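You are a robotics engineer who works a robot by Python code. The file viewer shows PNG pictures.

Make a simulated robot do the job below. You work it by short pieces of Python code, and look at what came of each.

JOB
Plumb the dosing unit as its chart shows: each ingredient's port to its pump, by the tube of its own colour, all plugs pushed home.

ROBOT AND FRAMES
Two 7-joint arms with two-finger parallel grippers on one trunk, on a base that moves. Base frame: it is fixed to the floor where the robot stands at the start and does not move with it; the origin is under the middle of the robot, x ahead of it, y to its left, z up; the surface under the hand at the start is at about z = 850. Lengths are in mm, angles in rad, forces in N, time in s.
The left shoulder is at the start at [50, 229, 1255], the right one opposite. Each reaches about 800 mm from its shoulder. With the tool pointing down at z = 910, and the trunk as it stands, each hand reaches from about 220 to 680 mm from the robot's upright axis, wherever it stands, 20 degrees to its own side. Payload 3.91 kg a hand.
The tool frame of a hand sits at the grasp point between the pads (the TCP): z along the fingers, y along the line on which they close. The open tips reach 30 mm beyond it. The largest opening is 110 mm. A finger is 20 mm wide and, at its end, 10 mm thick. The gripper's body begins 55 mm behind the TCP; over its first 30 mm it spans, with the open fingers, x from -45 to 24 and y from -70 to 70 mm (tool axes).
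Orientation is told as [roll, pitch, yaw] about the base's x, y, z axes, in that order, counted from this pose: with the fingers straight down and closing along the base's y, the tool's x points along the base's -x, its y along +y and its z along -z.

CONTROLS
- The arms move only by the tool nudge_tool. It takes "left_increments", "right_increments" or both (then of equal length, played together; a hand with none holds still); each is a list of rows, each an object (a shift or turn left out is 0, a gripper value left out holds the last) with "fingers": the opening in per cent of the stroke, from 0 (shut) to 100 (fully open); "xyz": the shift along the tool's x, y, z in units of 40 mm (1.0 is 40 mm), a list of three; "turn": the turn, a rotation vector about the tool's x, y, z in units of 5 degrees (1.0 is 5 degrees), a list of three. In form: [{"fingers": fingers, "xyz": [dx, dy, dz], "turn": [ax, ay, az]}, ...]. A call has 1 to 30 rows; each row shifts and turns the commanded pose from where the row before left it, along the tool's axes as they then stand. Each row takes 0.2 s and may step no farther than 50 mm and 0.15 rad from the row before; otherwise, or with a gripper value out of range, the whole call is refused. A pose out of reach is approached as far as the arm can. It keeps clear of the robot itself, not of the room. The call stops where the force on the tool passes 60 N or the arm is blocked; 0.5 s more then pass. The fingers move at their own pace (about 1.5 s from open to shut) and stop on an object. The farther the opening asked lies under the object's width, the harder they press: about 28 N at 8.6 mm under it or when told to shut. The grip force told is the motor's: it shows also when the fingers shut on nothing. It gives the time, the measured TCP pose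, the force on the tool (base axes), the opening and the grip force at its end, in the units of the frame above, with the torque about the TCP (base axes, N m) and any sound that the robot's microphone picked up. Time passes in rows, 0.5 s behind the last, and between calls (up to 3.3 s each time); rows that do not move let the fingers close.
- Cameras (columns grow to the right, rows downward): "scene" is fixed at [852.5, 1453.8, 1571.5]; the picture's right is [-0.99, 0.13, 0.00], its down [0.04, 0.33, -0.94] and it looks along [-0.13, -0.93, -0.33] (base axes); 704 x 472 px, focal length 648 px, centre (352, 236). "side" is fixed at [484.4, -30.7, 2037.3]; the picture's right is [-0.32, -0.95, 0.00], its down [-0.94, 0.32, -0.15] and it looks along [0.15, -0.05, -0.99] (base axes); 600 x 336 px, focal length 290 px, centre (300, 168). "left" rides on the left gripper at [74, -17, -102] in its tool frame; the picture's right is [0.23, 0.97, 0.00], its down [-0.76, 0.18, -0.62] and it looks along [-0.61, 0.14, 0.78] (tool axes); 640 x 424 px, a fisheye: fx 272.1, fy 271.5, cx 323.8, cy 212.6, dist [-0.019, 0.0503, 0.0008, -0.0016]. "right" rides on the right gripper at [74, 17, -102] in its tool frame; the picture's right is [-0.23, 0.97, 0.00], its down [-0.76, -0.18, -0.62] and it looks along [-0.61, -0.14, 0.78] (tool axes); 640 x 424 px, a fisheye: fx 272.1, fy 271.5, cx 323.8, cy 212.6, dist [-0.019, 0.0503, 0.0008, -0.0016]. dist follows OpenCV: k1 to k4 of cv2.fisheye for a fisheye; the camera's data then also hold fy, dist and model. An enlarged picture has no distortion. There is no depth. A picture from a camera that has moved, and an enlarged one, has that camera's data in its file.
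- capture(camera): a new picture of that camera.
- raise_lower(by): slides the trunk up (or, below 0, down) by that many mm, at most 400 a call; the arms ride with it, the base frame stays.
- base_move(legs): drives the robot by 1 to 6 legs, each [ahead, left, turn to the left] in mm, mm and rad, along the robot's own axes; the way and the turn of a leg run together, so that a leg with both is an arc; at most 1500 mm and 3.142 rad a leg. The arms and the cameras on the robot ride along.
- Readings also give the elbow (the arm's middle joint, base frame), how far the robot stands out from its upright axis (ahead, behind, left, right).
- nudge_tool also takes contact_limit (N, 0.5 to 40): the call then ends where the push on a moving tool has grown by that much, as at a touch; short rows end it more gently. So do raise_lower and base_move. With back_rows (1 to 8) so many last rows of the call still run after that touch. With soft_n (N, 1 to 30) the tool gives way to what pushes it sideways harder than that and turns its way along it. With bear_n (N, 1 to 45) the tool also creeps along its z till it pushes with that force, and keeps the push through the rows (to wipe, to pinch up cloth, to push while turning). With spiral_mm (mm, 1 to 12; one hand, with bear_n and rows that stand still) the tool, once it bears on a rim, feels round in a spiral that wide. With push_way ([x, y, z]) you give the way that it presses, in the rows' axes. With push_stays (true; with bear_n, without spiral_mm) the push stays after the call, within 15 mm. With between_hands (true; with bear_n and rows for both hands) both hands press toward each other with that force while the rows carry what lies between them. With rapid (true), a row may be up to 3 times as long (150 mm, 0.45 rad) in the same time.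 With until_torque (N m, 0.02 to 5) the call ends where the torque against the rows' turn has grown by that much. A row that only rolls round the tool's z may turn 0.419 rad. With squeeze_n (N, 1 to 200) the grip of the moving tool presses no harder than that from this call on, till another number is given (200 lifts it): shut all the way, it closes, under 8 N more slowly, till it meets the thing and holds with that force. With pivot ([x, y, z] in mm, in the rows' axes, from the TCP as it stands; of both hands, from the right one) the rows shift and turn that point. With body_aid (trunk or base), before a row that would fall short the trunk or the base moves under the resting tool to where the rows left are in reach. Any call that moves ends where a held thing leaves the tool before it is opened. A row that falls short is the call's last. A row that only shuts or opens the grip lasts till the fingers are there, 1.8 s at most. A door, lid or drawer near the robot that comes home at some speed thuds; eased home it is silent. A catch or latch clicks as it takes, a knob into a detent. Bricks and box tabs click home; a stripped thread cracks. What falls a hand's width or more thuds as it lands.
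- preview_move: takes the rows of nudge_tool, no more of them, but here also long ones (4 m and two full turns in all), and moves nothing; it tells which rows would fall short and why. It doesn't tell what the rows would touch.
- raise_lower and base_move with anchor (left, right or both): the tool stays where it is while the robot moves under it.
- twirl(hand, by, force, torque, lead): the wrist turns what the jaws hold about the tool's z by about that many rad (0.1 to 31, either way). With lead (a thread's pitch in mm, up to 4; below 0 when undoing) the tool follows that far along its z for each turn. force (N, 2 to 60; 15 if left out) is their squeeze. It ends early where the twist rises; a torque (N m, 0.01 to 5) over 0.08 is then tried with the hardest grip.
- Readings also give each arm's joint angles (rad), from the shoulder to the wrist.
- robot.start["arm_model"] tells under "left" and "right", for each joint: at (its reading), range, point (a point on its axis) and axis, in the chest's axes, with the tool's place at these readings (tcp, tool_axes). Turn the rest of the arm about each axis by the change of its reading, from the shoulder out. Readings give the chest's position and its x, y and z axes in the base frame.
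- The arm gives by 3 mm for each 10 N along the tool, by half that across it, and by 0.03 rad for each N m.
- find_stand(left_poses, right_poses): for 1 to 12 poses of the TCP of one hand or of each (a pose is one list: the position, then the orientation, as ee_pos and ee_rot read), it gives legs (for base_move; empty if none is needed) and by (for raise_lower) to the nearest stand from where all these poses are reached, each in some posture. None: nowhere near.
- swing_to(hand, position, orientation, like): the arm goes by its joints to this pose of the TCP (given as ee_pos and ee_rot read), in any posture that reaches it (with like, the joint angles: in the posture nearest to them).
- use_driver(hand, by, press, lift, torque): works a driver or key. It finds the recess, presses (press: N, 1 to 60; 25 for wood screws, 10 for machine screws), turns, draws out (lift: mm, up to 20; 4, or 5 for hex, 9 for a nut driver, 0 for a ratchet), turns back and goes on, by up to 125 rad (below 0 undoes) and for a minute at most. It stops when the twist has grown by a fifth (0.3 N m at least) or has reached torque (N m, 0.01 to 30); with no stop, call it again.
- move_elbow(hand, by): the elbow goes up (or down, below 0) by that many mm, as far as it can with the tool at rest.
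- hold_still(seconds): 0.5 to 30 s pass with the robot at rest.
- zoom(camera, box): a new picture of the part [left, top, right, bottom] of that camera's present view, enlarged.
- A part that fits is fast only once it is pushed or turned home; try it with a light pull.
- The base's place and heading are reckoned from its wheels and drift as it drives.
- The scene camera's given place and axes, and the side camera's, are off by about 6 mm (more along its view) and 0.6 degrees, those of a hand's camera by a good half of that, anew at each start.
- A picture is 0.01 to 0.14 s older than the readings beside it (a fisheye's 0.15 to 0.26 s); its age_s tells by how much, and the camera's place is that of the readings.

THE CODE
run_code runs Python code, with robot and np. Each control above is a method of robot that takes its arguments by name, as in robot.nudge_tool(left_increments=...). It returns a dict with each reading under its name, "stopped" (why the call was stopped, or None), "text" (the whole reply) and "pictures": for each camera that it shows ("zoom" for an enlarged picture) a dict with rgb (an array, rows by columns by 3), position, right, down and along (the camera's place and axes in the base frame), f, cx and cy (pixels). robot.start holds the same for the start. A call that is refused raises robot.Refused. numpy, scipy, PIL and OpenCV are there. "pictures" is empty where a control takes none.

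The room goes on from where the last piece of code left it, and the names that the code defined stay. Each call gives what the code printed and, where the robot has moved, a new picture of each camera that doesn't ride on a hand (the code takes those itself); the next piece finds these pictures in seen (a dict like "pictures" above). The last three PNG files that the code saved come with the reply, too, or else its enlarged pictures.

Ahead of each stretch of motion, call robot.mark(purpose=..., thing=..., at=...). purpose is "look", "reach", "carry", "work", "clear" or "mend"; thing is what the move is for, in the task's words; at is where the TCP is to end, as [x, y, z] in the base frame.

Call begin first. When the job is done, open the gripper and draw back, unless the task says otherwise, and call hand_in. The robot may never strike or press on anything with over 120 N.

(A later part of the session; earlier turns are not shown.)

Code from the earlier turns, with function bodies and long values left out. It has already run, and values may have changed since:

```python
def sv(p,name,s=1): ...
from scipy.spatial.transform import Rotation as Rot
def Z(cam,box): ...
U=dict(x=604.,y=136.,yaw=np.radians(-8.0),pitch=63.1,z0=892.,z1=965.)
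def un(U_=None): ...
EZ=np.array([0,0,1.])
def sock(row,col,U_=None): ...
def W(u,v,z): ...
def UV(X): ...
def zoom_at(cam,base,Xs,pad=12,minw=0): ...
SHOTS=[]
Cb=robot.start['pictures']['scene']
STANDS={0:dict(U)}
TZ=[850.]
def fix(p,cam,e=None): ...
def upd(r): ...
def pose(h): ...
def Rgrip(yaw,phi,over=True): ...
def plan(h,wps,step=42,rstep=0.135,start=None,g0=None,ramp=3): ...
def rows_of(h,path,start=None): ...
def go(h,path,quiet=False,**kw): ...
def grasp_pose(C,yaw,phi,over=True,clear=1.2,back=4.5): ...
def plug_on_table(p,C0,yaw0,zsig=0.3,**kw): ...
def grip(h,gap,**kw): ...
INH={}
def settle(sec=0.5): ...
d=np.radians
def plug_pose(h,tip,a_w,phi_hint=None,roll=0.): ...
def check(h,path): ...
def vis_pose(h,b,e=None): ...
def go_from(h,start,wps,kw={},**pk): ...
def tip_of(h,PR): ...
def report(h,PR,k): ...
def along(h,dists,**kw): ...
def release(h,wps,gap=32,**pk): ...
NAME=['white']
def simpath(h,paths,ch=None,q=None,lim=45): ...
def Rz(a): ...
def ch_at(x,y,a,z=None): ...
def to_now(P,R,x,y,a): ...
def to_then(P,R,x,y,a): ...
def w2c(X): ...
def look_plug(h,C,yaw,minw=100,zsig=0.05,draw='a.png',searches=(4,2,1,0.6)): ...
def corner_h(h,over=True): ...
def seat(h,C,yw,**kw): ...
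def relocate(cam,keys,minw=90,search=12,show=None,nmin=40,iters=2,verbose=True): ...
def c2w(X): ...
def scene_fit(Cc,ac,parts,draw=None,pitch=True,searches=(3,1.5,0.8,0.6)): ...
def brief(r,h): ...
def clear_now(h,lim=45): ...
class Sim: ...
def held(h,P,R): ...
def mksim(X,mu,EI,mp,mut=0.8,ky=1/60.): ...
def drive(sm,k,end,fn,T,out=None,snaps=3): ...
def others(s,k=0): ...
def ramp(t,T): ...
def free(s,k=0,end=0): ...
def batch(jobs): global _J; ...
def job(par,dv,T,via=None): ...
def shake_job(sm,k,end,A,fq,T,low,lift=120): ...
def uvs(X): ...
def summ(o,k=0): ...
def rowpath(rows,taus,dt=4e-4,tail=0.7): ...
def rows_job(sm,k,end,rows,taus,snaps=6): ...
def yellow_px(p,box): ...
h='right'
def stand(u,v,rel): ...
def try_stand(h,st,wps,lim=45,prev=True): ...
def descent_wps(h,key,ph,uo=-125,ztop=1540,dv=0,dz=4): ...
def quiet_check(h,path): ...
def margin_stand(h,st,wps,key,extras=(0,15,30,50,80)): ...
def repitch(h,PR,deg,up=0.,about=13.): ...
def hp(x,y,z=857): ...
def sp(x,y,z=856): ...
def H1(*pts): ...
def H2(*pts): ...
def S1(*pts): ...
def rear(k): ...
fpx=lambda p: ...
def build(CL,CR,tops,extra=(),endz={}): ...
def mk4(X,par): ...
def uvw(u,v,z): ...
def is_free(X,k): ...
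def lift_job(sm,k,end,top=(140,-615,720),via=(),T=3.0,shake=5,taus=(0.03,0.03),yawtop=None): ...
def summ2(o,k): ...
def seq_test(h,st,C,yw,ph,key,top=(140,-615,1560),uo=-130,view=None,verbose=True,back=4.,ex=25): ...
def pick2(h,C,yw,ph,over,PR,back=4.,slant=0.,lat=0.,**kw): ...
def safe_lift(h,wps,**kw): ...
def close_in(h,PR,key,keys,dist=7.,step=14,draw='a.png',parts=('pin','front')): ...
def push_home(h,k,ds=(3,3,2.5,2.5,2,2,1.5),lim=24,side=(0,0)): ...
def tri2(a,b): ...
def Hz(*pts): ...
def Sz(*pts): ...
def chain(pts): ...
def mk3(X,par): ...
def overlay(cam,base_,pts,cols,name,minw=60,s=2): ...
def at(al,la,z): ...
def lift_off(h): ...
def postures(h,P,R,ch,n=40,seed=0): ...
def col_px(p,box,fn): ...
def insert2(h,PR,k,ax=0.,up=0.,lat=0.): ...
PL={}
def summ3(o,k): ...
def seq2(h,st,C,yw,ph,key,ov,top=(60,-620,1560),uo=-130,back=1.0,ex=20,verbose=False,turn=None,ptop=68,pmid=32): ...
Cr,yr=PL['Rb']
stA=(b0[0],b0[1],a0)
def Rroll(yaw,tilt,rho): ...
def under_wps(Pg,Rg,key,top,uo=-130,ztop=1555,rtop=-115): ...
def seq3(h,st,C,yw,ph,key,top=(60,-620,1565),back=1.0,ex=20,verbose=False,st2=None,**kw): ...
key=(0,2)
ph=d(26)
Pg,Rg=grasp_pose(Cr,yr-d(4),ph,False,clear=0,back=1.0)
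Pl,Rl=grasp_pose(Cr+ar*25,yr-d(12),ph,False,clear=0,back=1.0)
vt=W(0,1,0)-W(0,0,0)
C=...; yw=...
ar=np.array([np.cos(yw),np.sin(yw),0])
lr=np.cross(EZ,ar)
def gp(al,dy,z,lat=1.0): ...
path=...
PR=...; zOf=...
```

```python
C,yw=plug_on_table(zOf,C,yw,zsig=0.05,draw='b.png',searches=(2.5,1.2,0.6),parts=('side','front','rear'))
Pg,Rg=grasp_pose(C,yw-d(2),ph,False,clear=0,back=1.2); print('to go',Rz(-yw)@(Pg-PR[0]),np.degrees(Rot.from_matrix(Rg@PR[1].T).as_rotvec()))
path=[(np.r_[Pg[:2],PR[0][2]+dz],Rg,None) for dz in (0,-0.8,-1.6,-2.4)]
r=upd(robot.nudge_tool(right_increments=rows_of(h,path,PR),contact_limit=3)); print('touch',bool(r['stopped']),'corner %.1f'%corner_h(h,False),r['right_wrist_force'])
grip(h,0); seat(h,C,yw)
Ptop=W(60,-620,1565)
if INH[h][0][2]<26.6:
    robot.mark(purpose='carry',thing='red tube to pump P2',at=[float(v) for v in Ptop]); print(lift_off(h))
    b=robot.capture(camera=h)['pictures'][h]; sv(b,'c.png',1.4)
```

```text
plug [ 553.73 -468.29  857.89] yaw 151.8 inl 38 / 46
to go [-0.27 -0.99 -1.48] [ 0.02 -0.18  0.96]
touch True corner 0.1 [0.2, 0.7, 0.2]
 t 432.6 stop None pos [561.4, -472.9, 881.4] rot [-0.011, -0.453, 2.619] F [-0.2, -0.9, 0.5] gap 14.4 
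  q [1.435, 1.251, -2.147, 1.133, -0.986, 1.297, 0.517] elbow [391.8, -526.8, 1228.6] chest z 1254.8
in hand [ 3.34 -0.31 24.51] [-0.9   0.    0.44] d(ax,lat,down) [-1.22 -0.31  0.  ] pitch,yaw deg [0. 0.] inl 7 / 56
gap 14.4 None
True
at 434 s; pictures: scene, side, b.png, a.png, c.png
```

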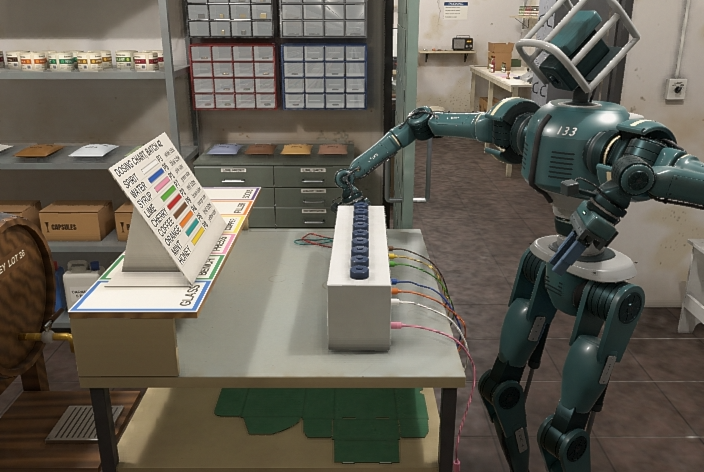

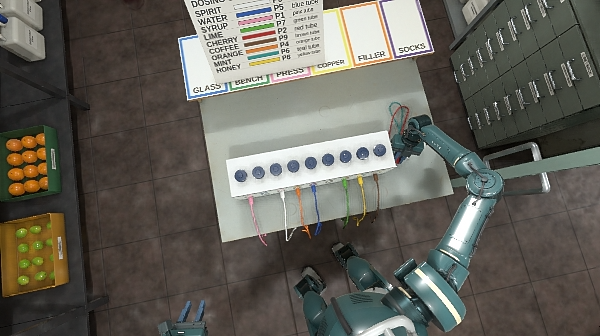

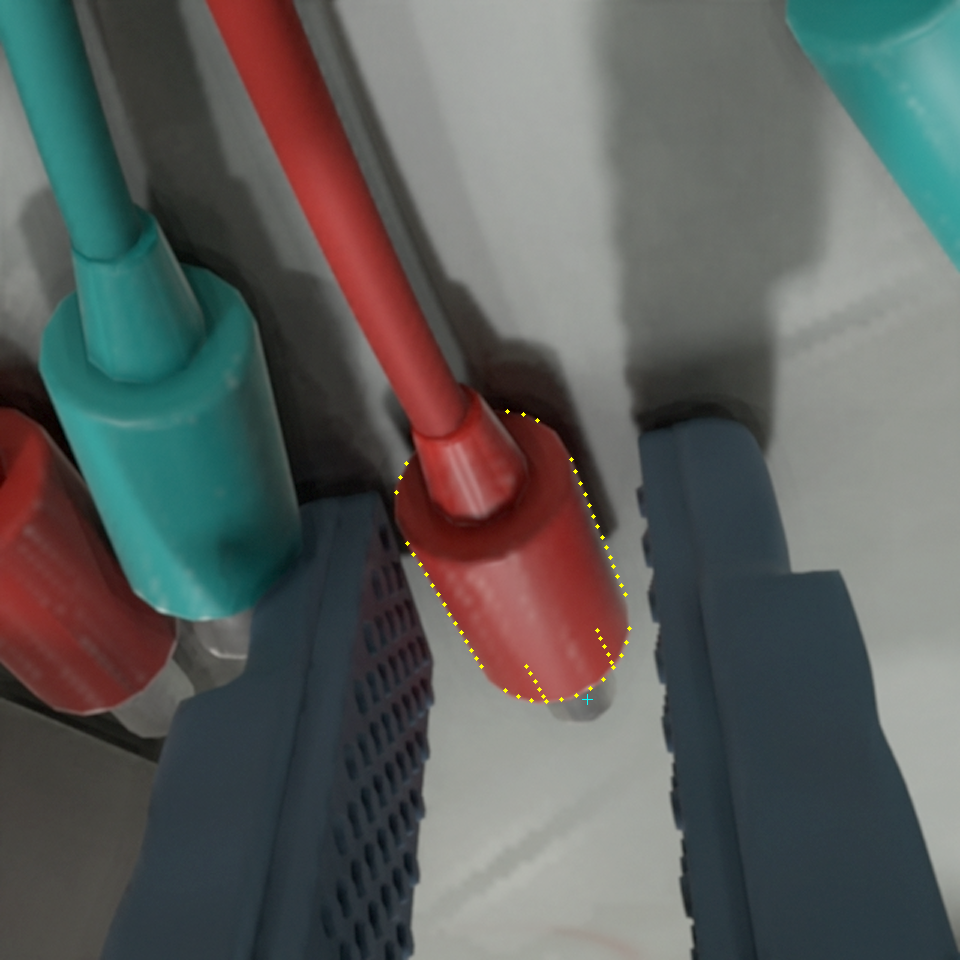

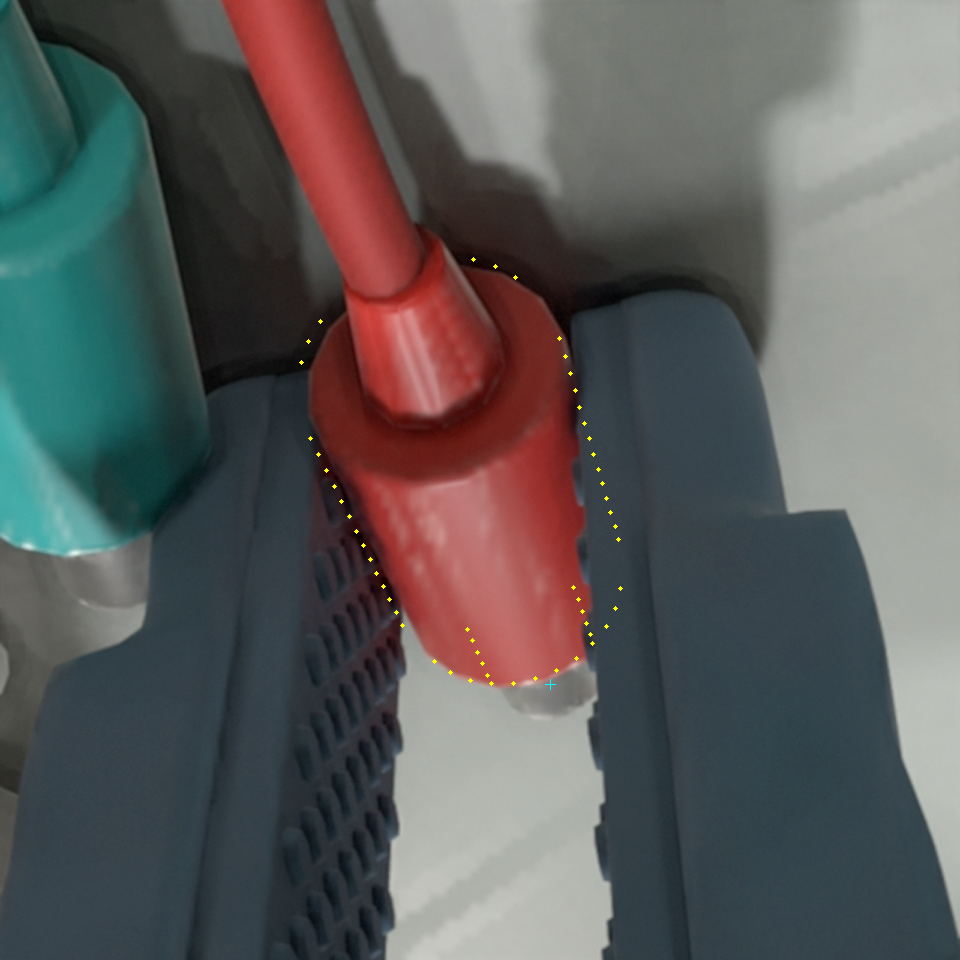

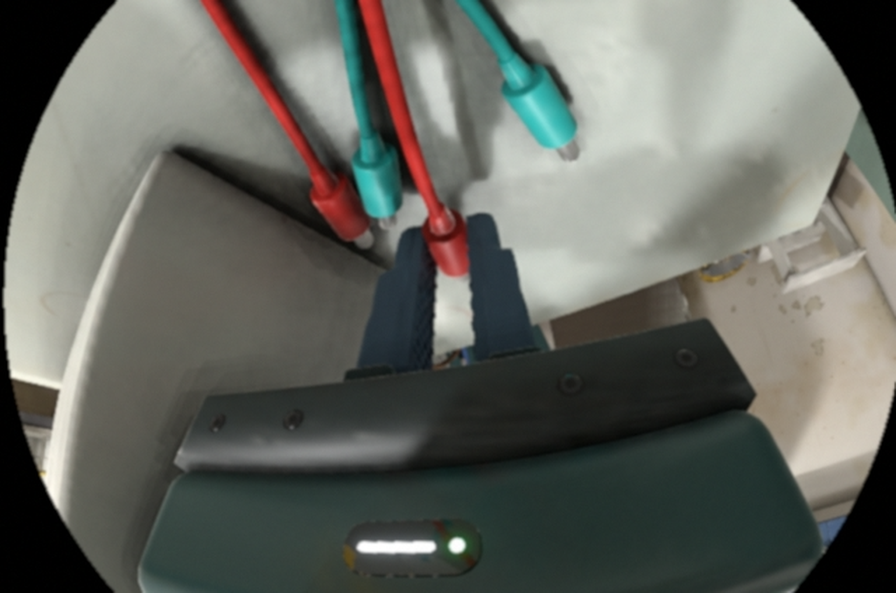

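```python
P,R=pose(h); w2,w3=under_wps(P,R,key,(70,-620,1565)); w2[0]=(P+EZ*130-vt*12+(W(10,0,0)-W(0,0,0)),R)
p2=plan(h,w2,step=42,ramp=4); p3=plan(h,w3,start=p2[-1][:2],step=36,ramp=4); simpath(h,[('lift',p2),('desc',p3)],lim=60)
if check(h,p2) and check(h,p2+p3):
    go(h,p2); clear_now(h,70)
    z1=Z('scene',[280,115,410,275]); sv(z1,'z1.png',1.3)
    z2=Z('side',[350,80,460,190]); sv(z2,'z2.png',1.8)
```

```text
lift 28 maxerr 2.9 end q [ 0.43  2.15  0.35  1.51 -1.53  1.29 -1.52] margin [1.39 0.4  0.71 0.74 1.23 0.04 1.48] end elbow [ 219. -550. 1422.] 
    near: {'body-unit': 11, 'finger-table': 29, 'finger-unit': 29, 'box-unit': 39, 'body-caps': 40, 'wrist-unit': 42, 'finger-shelves': 59}
desc 39 maxerr 427.0 end q [-0.39  2.53  0.45  2.45 -1.63  0.6  -1.19] margin [0.76 0.04 1.11 0.02 1.11 0.17 1.41] end elbow [ 353. -415. 1488.] 
    near: {'finger-table': 38, 'finger-unit': 53}
preview 28 rows: every row is in reach
preview 67 rows: every row is in reach
 t 439.9 stop None pos [587.0, -480.3, 1565.8] rot [1.148, -0.408, -1.543] F [-0.2, 0.1, -1.1] gap 14.4 
  q [2.625, 1.243, -1.405, 1.515, -2.035, 1.758, -1.609] elbow [336.4, -544.1, 1358.9] chest z 1254.3
  err [4.02 3.69 0.8 ] [-5.5  3.  -2.3]
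  clearance {}
at 441 s; pictures: scene, side, z1.png, z2.png
```

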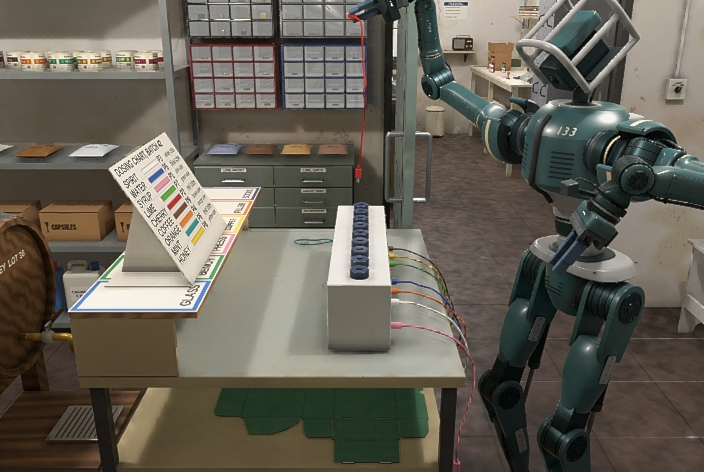

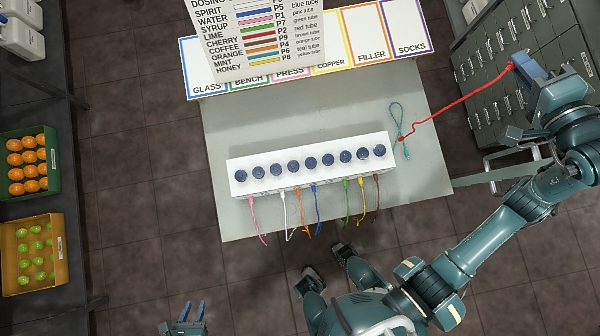

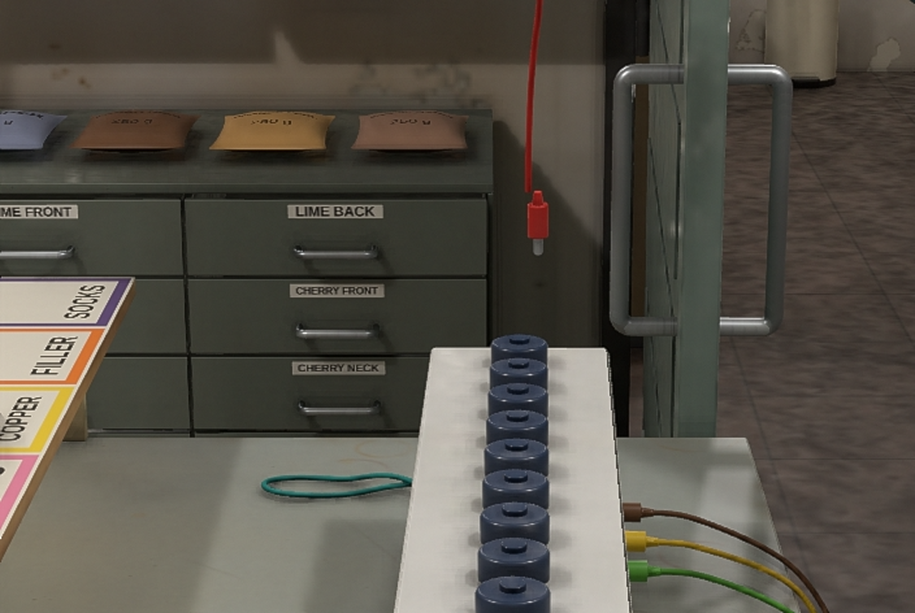

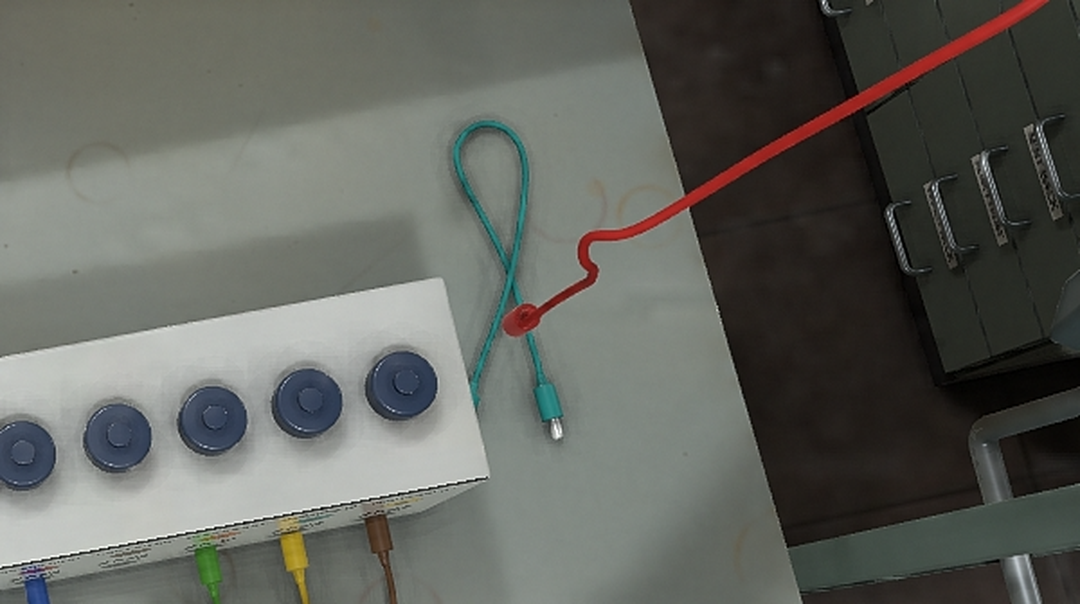

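```python
p3=plan(h,w3,step=36,ramp=5); simpath(h,[('desc',p3)],lim=60); n,t=un()
robot.mark(purpose='carry',thing='red tube to pump P2',at=[float(v) for v in w3[-1][0]])
if check(h,p3+[plug_pose(h,sock(*key)+n*17-EZ*10,n)+(None,)]):
    go(h,p3); settle(); si,b=relocate(h,[(0,2),(1,2),(1,1),(1,3),(1,4),(0,6)],iters=3,show='c.png'); PR=vis_pose(h,b,SHOTS[si]['e']); report(h,PR,key); report(h,pose(h),key); sv(b,'b.png',1.3)
    tp,aw=tip_of(h,PR); x=scene_fit(tp-28*aw,aw,('pin','front'),draw='a.png',pitch=True)
```

```text
desc 40 maxerr 0.0 end q [ 1.43  0.01 -1.94  1.41 -2.09  1.37 -1.09] margin [0.23 0.17 0.6  0.78 0.78 0.1  1.2 ] end elbow [ 474. -175. 1205.] 
    near: {'finger-table': 38, 'finger-unit': 53}
preview 41 rows: every row is in reach
 t 449.3 stop None pos [515.5, 87.7, 920.0] rot [0.004, -0.454, -0.143] F [0.5, 0.3, 0.5] gap 14.4 
  q [1.635, -0.105, -2.203, 1.431, -1.855, 1.162, -0.981] elbow [466.1, -143.6, 1261.9] chest z 1254.0
  err [-3.37 -0.62  0.62] [ 3.4 -1.8  3. ]
right (0, 2) [ 1.3 -0. ] n33 REJ; (1, 2) none; (1, 1) none; (1, 3) none; (1, 4) none; (0, 6) [ 0.  -0.1] n71
  U x,y,yaw 602.9 139.6 -0.1443 z0 891.9 e [ 0.03 -0.16  0.06  0.19  0.11  0.16]
tip-socket (in,left,up) [-41.54  -0.9    4.83] axis yaw,pitch deg [0.05 0.05]
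tip-socket (in,left,up) [-43.61  -1.11   4.81] axis yaw,pitch deg [0.17 0.08]
scene fit up,axial [-1.91 -1.34] pitch deg 1.0 11 16
at 454 s; pictures: scene, side, c.png, b.png, a.png
```

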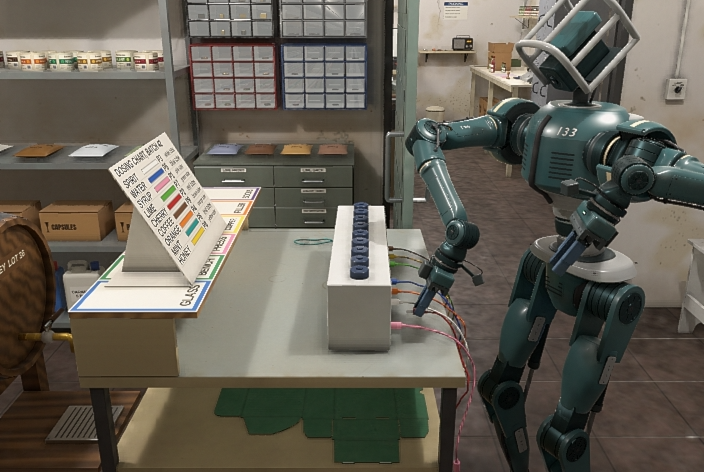

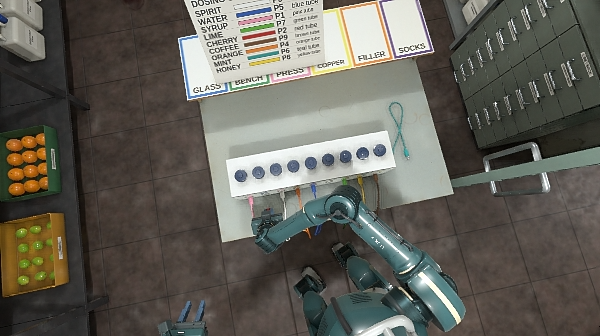

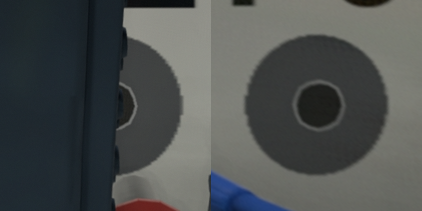

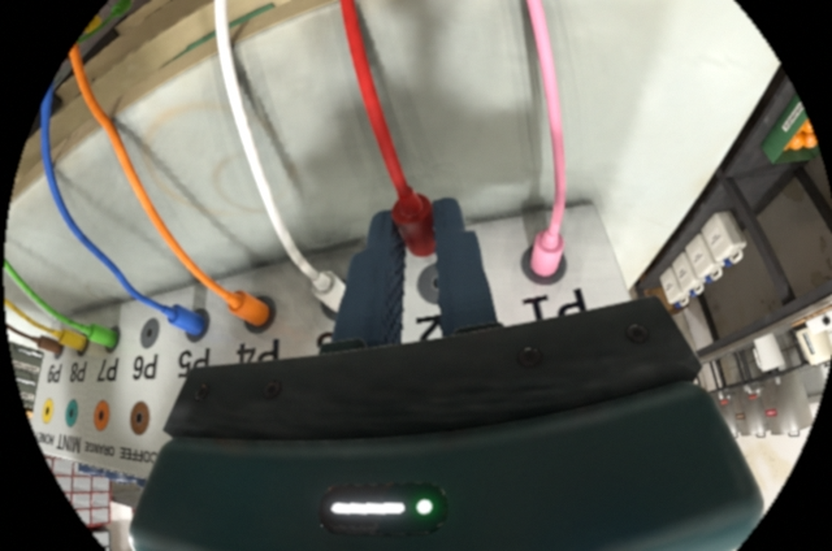

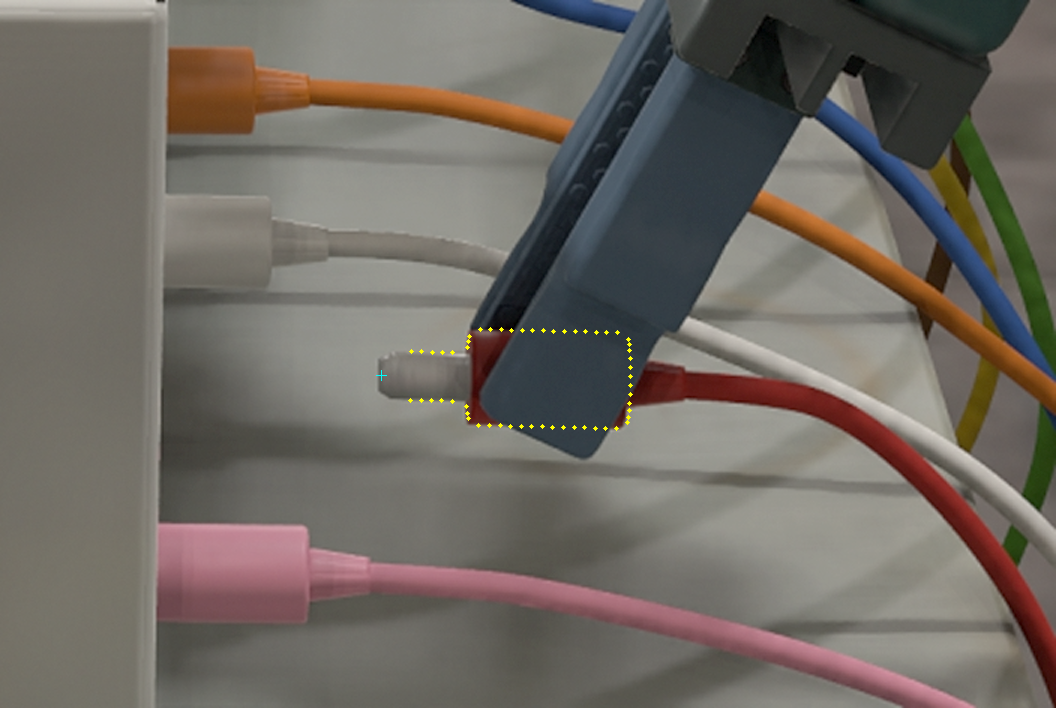

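```python
si,b=relocate(h,[(0,6),(1,6),(1,7),(1,8),(0,1),(0,2),(0,4),(0,5)],iters=3,show='c.png',nmin=30); PR=vis_pose(h,b,SHOTS[si]['e']); report(h,PR,key)
```

```text
right (0, 6) [0. 0.] n72; (1, 6) [ 0. -0.] n72; (1, 7) [ 0.1 -0. ] n67; (1, 8) [-0.1 -0.1] n71; (0, 1) [0.1 0. ] n56; (0, 2) [ 0.1 -0. ] n33; (0, 4) [-0.1  0. ] n57; (0, 5) [-0.  0.] n57
  U x,y,yaw 603.3 139.0 -0.145 z0 892.0 e [ 0.43  0.06 -0.86  0.24  0.96  0.69]
tip-socket (in,left,up) [-42.63   0.18   5.41] axis yaw,pitch deg [0.12 0.05]
at 457 s; pictures: c.png
```

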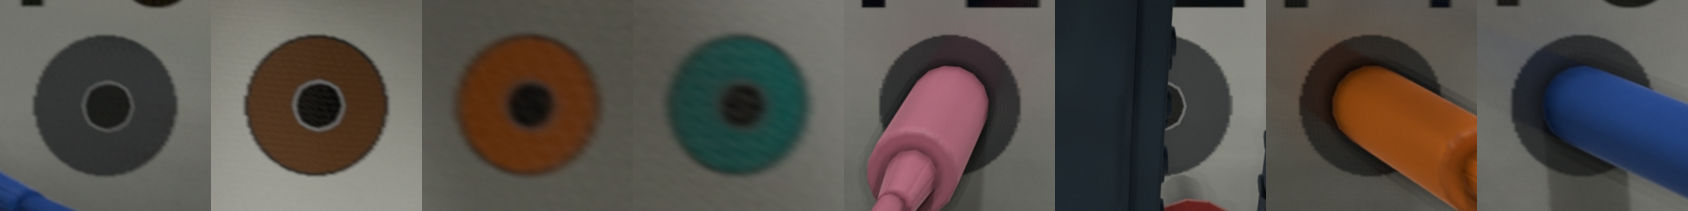

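```python
repitch(h,PR,1.0,up=-1.0,about=20.)
def close_in(h,PR,key,keys,dist=7.,step=14,draw='a.png',parts=('pin','front'),nmin=40,scene=True):
    n,t=un(); Pe,Re=plug_pose(h,sock(*key)-dist*n,n)
    go_from(h,PR,[(Pe,Re)],step=step,ramp=2); settle()
    si,b=relocate(h,keys,iters=3,nmin=nmin); PR=vis_pose(h,b,SHOTS[si]['e']); report(h,PR,key); report(h,pose(h),key); clear_now(h,30)
    tp,aw=tip_of(h,PR)
    if scene:
        try: x=scene_fit(tp-28*aw,aw,parts,draw=draw,pitch=False)
        except Exception as e: print('scene fit',e)
    z=zoom_at(h,fix(b,h),sock(*key)-10*n,minw=130); sv(z,'b.png',1.2); return PR
PR=close_in(h,PR,key,[(0,6),(1,6),(1,7),(1,8),(0,1),(0,4),(0,5)],nmin=36)
print('reference, pink seated:'); scene_fit(sock(0,1)-13*n,n,('side','rear'),pitch=False)
```

```text
INH (array([ 3.93, -0.31, 25.72]), array([-0.91,  0.  ,  0.42]))
 t 461.9 stop None pos [551.9, 81.8, 916.5] rot [-0.002, -0.435, -0.143] F [-0.1, 1.1, -0.4] gap 14.4 
  q [1.614, -0.063, -2.203, 1.337, -1.827, 1.117, -1.108] elbow [468.7, -157.5, 1254.2] chest z 1254.1
right (0, 6) [0. 0.] n72; (1, 6) [ 0.1 -0. ] n72; (1, 7) [ 0. -0.] n66; (1, 8) [-0.1 -0. ] n71; (0, 1) [0. 0.] n56; (0, 4) [0.  0.1] n57; (0, 5) [-0.1 -0. ] n57
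  U x,y,yaw 603.0 139.1 -0.1451 z0 891.9 e [0.25 0.45 0.7  0.06 0.78 0.62]
tip-socket (in,left,up) [-6.46 -0.09  0.57] axis yaw,pitch deg [0.13 0.05]
tip-socket (in,left,up) [-7.16 -1.01 -0.14] axis yaw,pitch deg [ 0.07 -0.01]
  clearance {'finger-unit': 20, 'box-unit': 26}
scene fit up,axial [-0.96 -0.11] pitch deg -0.0 14 16
reference, pink seated:
scene fit up,axial [-1.45 -1.3 ] pitch deg 0.0 36 40
at 463 s; pictures: scene, side, a.png, b.png
```

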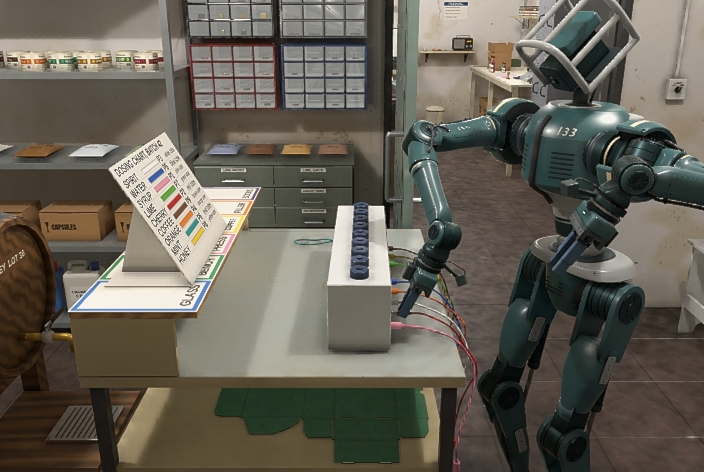

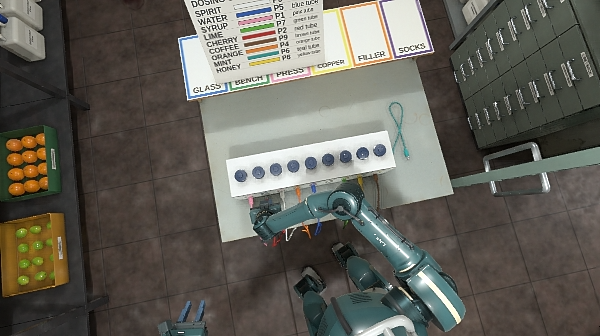

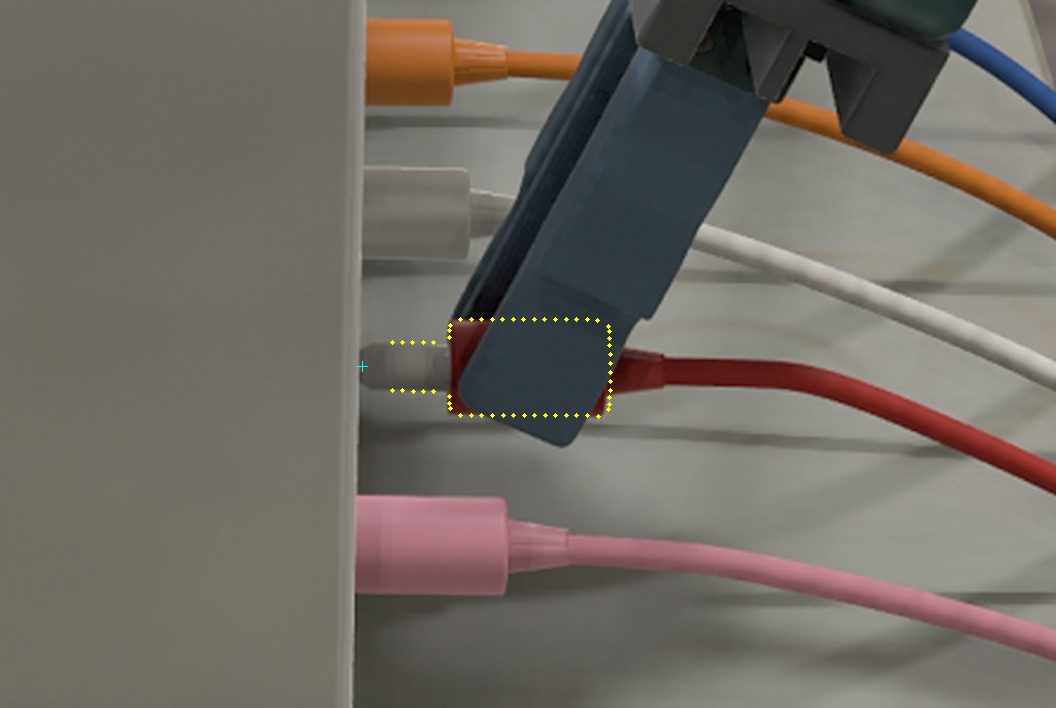

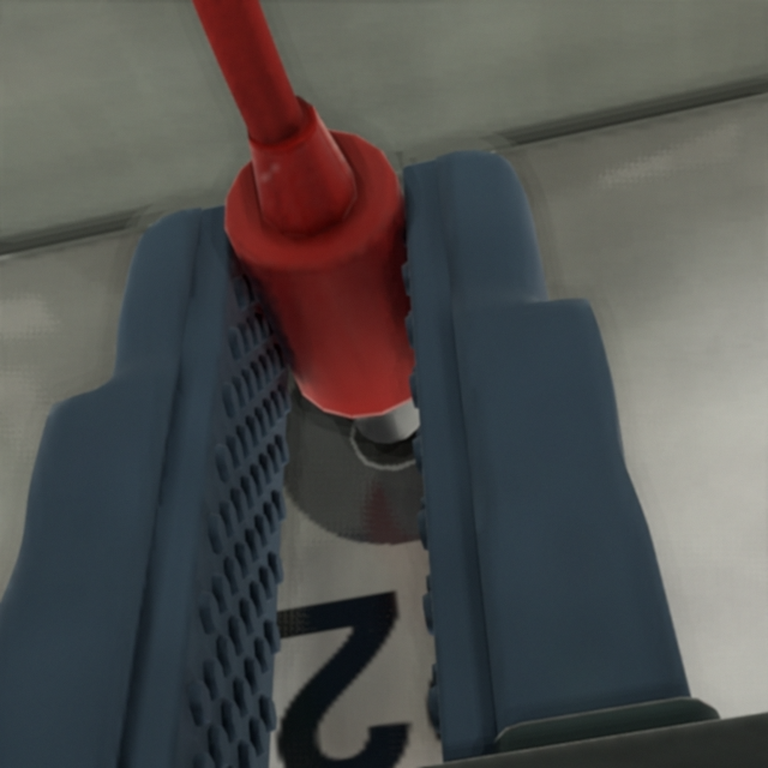

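```python
print(insert2(h,PR,key,ax=1.2,up=-0.5,lat=-0.2)); clear_now(h,20)
z=Z('scene',[370,265,450,340]); sv(z,'c.png',1.5)
```

```text
feel: stop False F [-3.84 -0.66  0.  ] depth 3.3
tip-socket (in,left,up) [ 1.33 -1.17 -0.62] axis yaw,pitch deg [ 0.07 -0.3 ]
 t 466.4 stop None pos [570.4, 79.5, 916.2] rot [-0.003, -0.414, -0.142] F [-19.3, -2.4, 6.1] gap 14.4 
  q [1.595, -0.044, -2.194, 1.262, -1.791, 1.094, -1.208] elbow [475.7, -162.4, 1250.0] chest z 1254.3
  > heard: snap
  F(in,left,up) [-18.75  -5.17   6.1 ]
tip-socket (in,left,up) [11.08 -0.8  -1.38] axis yaw,pitch deg [ 0.11 -1.22]
 t 467.2 stop None pos [569.9, 79.7, 915.8] rot [0.0, -0.435, -0.147] F [-0.5, -2.8, 2.1] gap 14.4 
  q [1.6, -0.051, -2.201, 1.279, -1.815, 1.103, -1.171] elbow [474.2, -162.8, 1250.6] chest z 1254.6
  F(in,left,up) [-0.09 -2.84  2.1 ] T [-0.06, 0.01, -0.09]
tip-socket (in,left,up) [11.08 -0.73 -1.04] axis yaw,pitch deg [-0.11 -0.01]
True
  clearance {'finger-unit': 2, 'box-unit': 7}
at 467 s; pictures: scene, side, c.png
```

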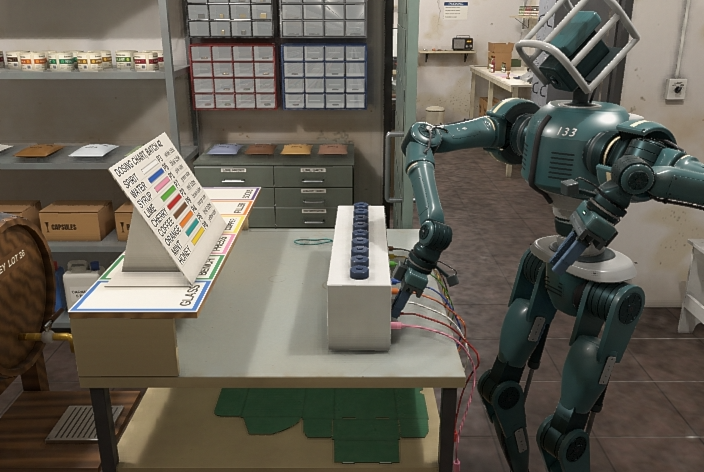

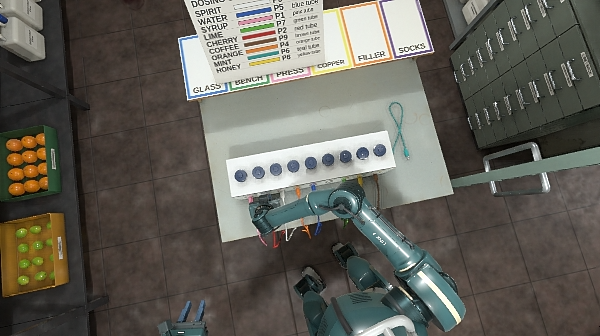

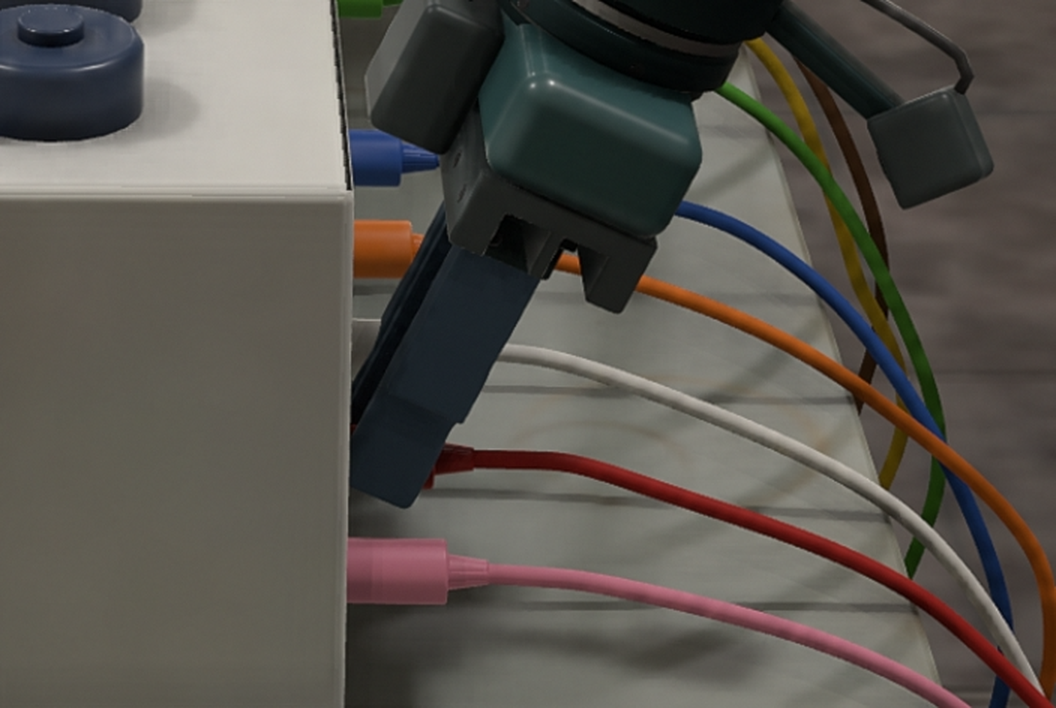

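```python
r=along(h,[-1.5,-1.5,-1.5,0]); report(h,pose(h),key)
def seated_view(keys,name='a.png',minw=40):
    n,t=un(); pts=[]
    for k in keys: pts+=[c2w(sock(*k)-n*x_+EZ*z_) for x_,z_ in((26,-8),(26,8),(36,-3),(36,3))]
    pts=np.array(pts)+np.r_[-1.25*np.array([np.cos(STANDS[0]['yaw']),np.sin(STANDS[0]['yaw'])]),-1.35]
    overlay('scene',Cb,list(pts),[(255,255,0)]*len(pts),name,minw=minw,s=1.6)
seated_view([(0,1),(0,2),(0,4)])
```

```text
t 468.1 stop None pos [570.5, 78.9, 914.7] rot [0.002, -0.446, -0.146] F [7.1, -0.4, 0.2] gap 14.4 
  q [1.604, -0.051, -2.206, 1.292, -1.831, 1.103, -1.152] elbow [474.7, -159.9, 1251.4] chest z 1253.8
  F(in,left,up) [7.08 0.63 0.2 ] T [0.01, -0.14, -0.02]
tip-socket (in,left,up) [12.07 -1.33 -1.75] axis yaw,pitch deg [-0.    0.62]
at 468 s; pictures: scene, side, a.png
```

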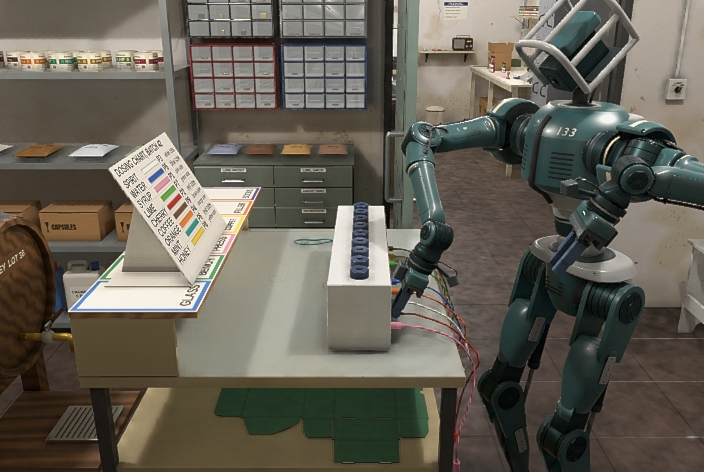

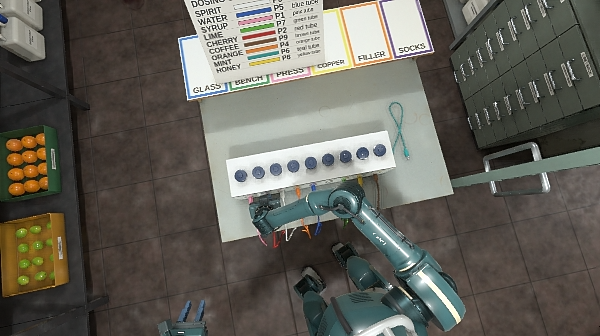

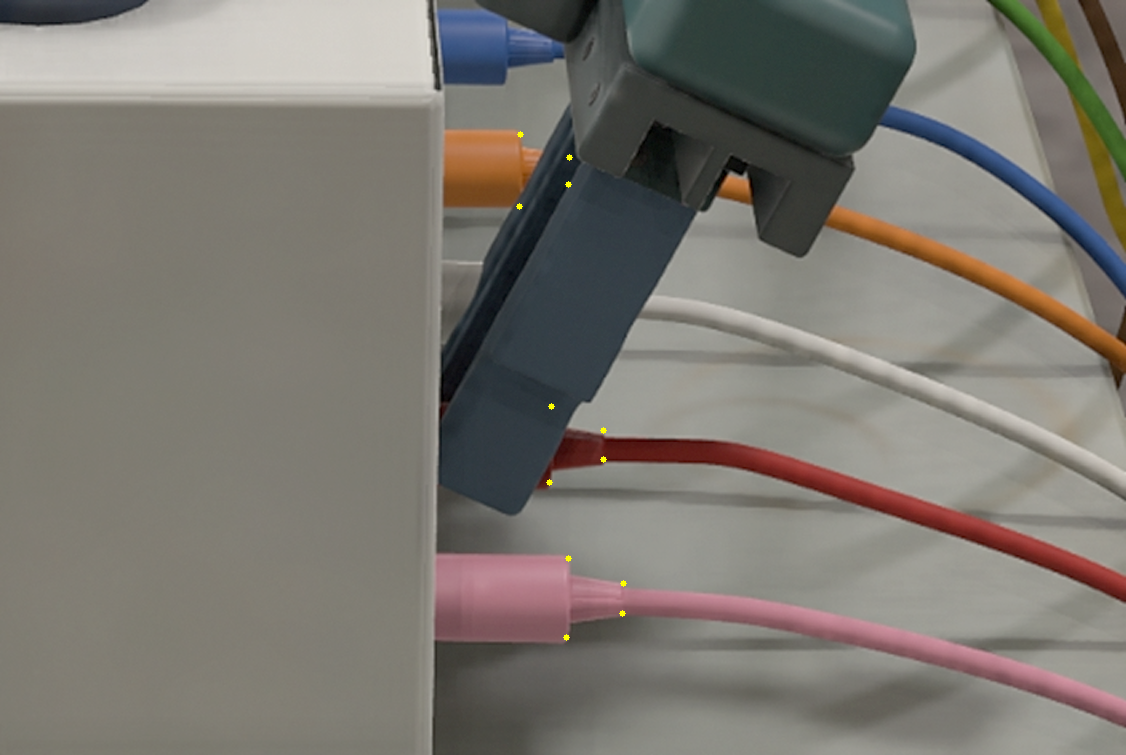

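```python
z2=Z('side',[375,95,440,175]); zf=fix(z2,'side'); Ct,yt=plug_on_table(zf,c2w(PL['Ta'][0]),PL['Ta'][1]-U['yaw']+STANDS[0]['yaw'],zsig=0.05); Ct=w2c(Ct); yt+=U['yaw']-STANDS[0]['yaw']; print(UV(Ct),np.degrees(yt-U['yaw']))
if np.linalg.norm(Ct-PL['Ta'][0])<4: Ct,yt=PL['Ta']
NAME[0]='teal'; key=(0,6); ph=d(26); y0=U['yaw']; P,R=pose(h); at_=np.array([np.cos(yt),np.sin(yt),0])
Pg,Rg=grasp_pose(Ct,yt,ph,False,clear=0,back=1.2)
pth=release(h,[(W(-60,-85,1010),R,28),(W(-50,-330,1095),Rroll(y0,d(12),d(-120)),28),(W(30,-600,1085),Rroll(y0,d(-12),d(-35)),28),(Pg+EZ*110+at_*6,Rg,28),(Pg+EZ*28+at_*8,Rg,28)])
keep=INH[h]; INH[h]=(Rg.T@(np.r_[Ct[:2],858]-Pg),Rg.T@at_)
thin=lambda p,m:p[::-1][::int(np.ceil(len(p)/m))][::-1]
for uo,top in [(-130,(70,-640,1565)),(-120,(70,-640,1565)),(-110,(70,-640,1565))]:
    w2,w3=under_wps(Pg,Rg,key,top,uo=uo); p2=plan(h,w2,start=(Pg,Rg)); p3=plan(h,w3,start=p2[-1][:2]); Pi,Ri=plug_pose(h,sock(*key)+n*17-EZ*15,n)
    print(uo,quiet_check(h,thin(pth,8)+[(Pg,Rg,None)]+thin(p2,7)+thin(p3,12)+[(Pi,Ri,None)]))
INH[h]=keep
simpath(h,[('reach',pth),('lift',p2),('desc',p3)],lim=50); print(check(h,pth))
```

```text
plug [ 568.56 -526.17  857.92] yaw 174.9 inl 55 / 56
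[  61.69 -663.45  857.92] 183.1563516075716
-130 (False, 'right hand would fall short: row 23, 24, 25 (row 23: joint 4 at its end (1 is at the shoulder); short by 61.0 mm and 0.017 rad; another posture of the arm reaches the last pose; with body_aid the robot looks for a place from which the rows are in reach)')
-120 (False, 'right hand would fall short: row 23, 24 (row 23: joint 4 at its end (1 is at the shoulder); short by 40.0 mm and 0.017 rad; another posture of the arm reaches the last pose; with body_aid the robot looks for a place from which the rows are in reach)')
-110 (False, 'right hand would fall short: row 24 (row 24: joint 4 at its end (1 is at the shoulder); short by 123.0 mm and 0.052 rad; another posture of the arm reaches the last pose; with body_aid the robot looks for a place from which the rows are in reach)')
reach 33 maxerr 0.0 end q [ 1.11  1.26 -1.55  1.01 -1.38  1.59  0.15] margin [1.11 0.42 0.54 0.26 0.8  0.17 1.78] end elbow [ 381. -530. 1203.] 
    near: {'finger-unit': 0, 'box-unit': 7, 'body-unit': 26, 'finger-table': 27, 'wrist-unit': 29, 'finger-caps': 32}
lift 25 maxerr 1.7 end q [ 2.48  1.25 -1.16  1.48 -2.1   1.81 -1.71] margin [0.49 0.99 0.8  0.88 0.76 0.03 1.3 ] end elbow [ 346. -542. 1348.] 
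    near: {'finger-table': 13, 'finger-shelves': 43}
desc 29 maxerr 13.7 end q [ 1.32  0.83 -1.95  2.26 -2.49  1.48 -1.04] margin [0.12 0.98 0.53 0.05 0.37 0.03 1.23] end elbow [ 464. -425. 1191.] 
    near: {'finger-table': 37}
preview 33 rows: every row is in reach
True
at 468 s; pictures: scene, side, 926_zoom.png
```

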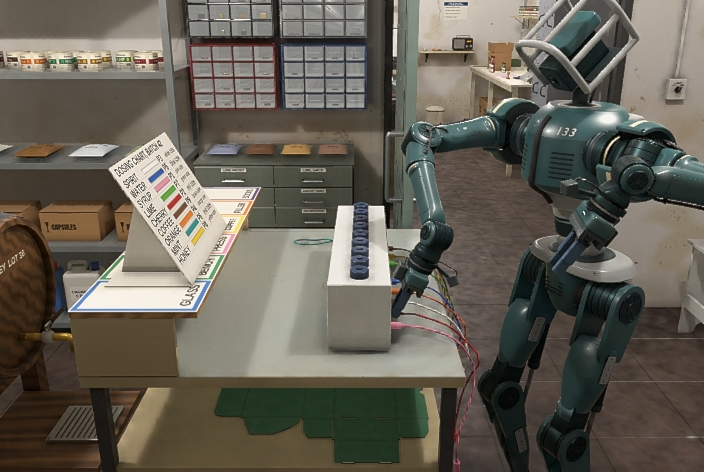

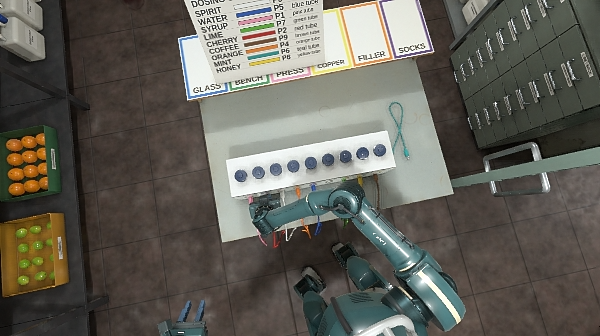

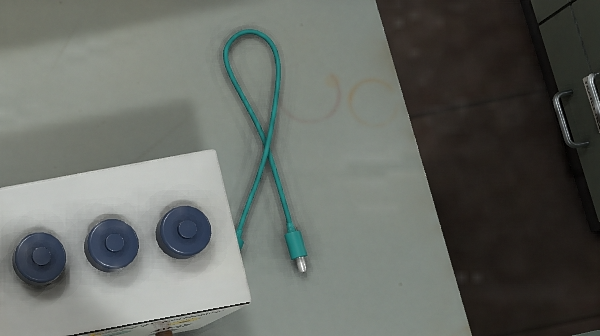

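```python
robot.mark(purpose='clear',thing='red plug in pump P2',at=[float(v) for v in pth[7][0]])
go(h,pth[:30],quiet=True) if False else None
pth=release(h,[(W(-60,-85,1010),R,28),(W(-50,-330,1095),Rroll(y0,d(12),d(-120)),28),(W(30,-600,1085),Rroll(y0,d(-12),d(-35)),28),(Pg+EZ*110+at_*6,Rg,28),(Pg+EZ*28+at_*8,Rg,28)],step=46,rstep=0.145)
print(len(pth)); rows=rows_of(h,pth)
assert check(h,pth)
r=upd(robot.nudge_tool(right_increments=rows[:7])); print(r['stopped'])
if not r['stopped']:
    robot.mark(purpose='reach',thing='teal tube plug',at=[float(v) for v in Pg])
    r=upd(robot.nudge_tool(right_increments=rows[7:])); brief(r,h); settle(); print(pose(h)[0]-pth[-1][0]); clear_now(h,60)
    C,yw,PR=look_plug(h,Ct,yt,minw=130,searches=(4,2,1,0.6)); print(C-Ct,np.degrees(yw-yt))
```

```text
31
preview 31 rows: every row is in reach
None
 t 475.9 stop None pos [568.8, -525.4, 912.0] rot [0.0, -0.464, 3.024] F [-0.2, -0.6, -0.9] gap 28.6 
  q [1.506, 1.227, -2.169, 1.019, -1.141, 1.47, 0.119] elbow [397.2, -521.5, 1234.3] chest z 1252.8
[-3.93  1.95  2.93]
  clearance {'finger-table': 30, 'body-unit': 51}
plug [ 569.2  -525.34  857.9 ] yaw 174.3 inl 46 / 56
[-1.31  1.63  0.  ] 1.0365372211617352
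at 476 s; pictures: scene, side, a.png
```

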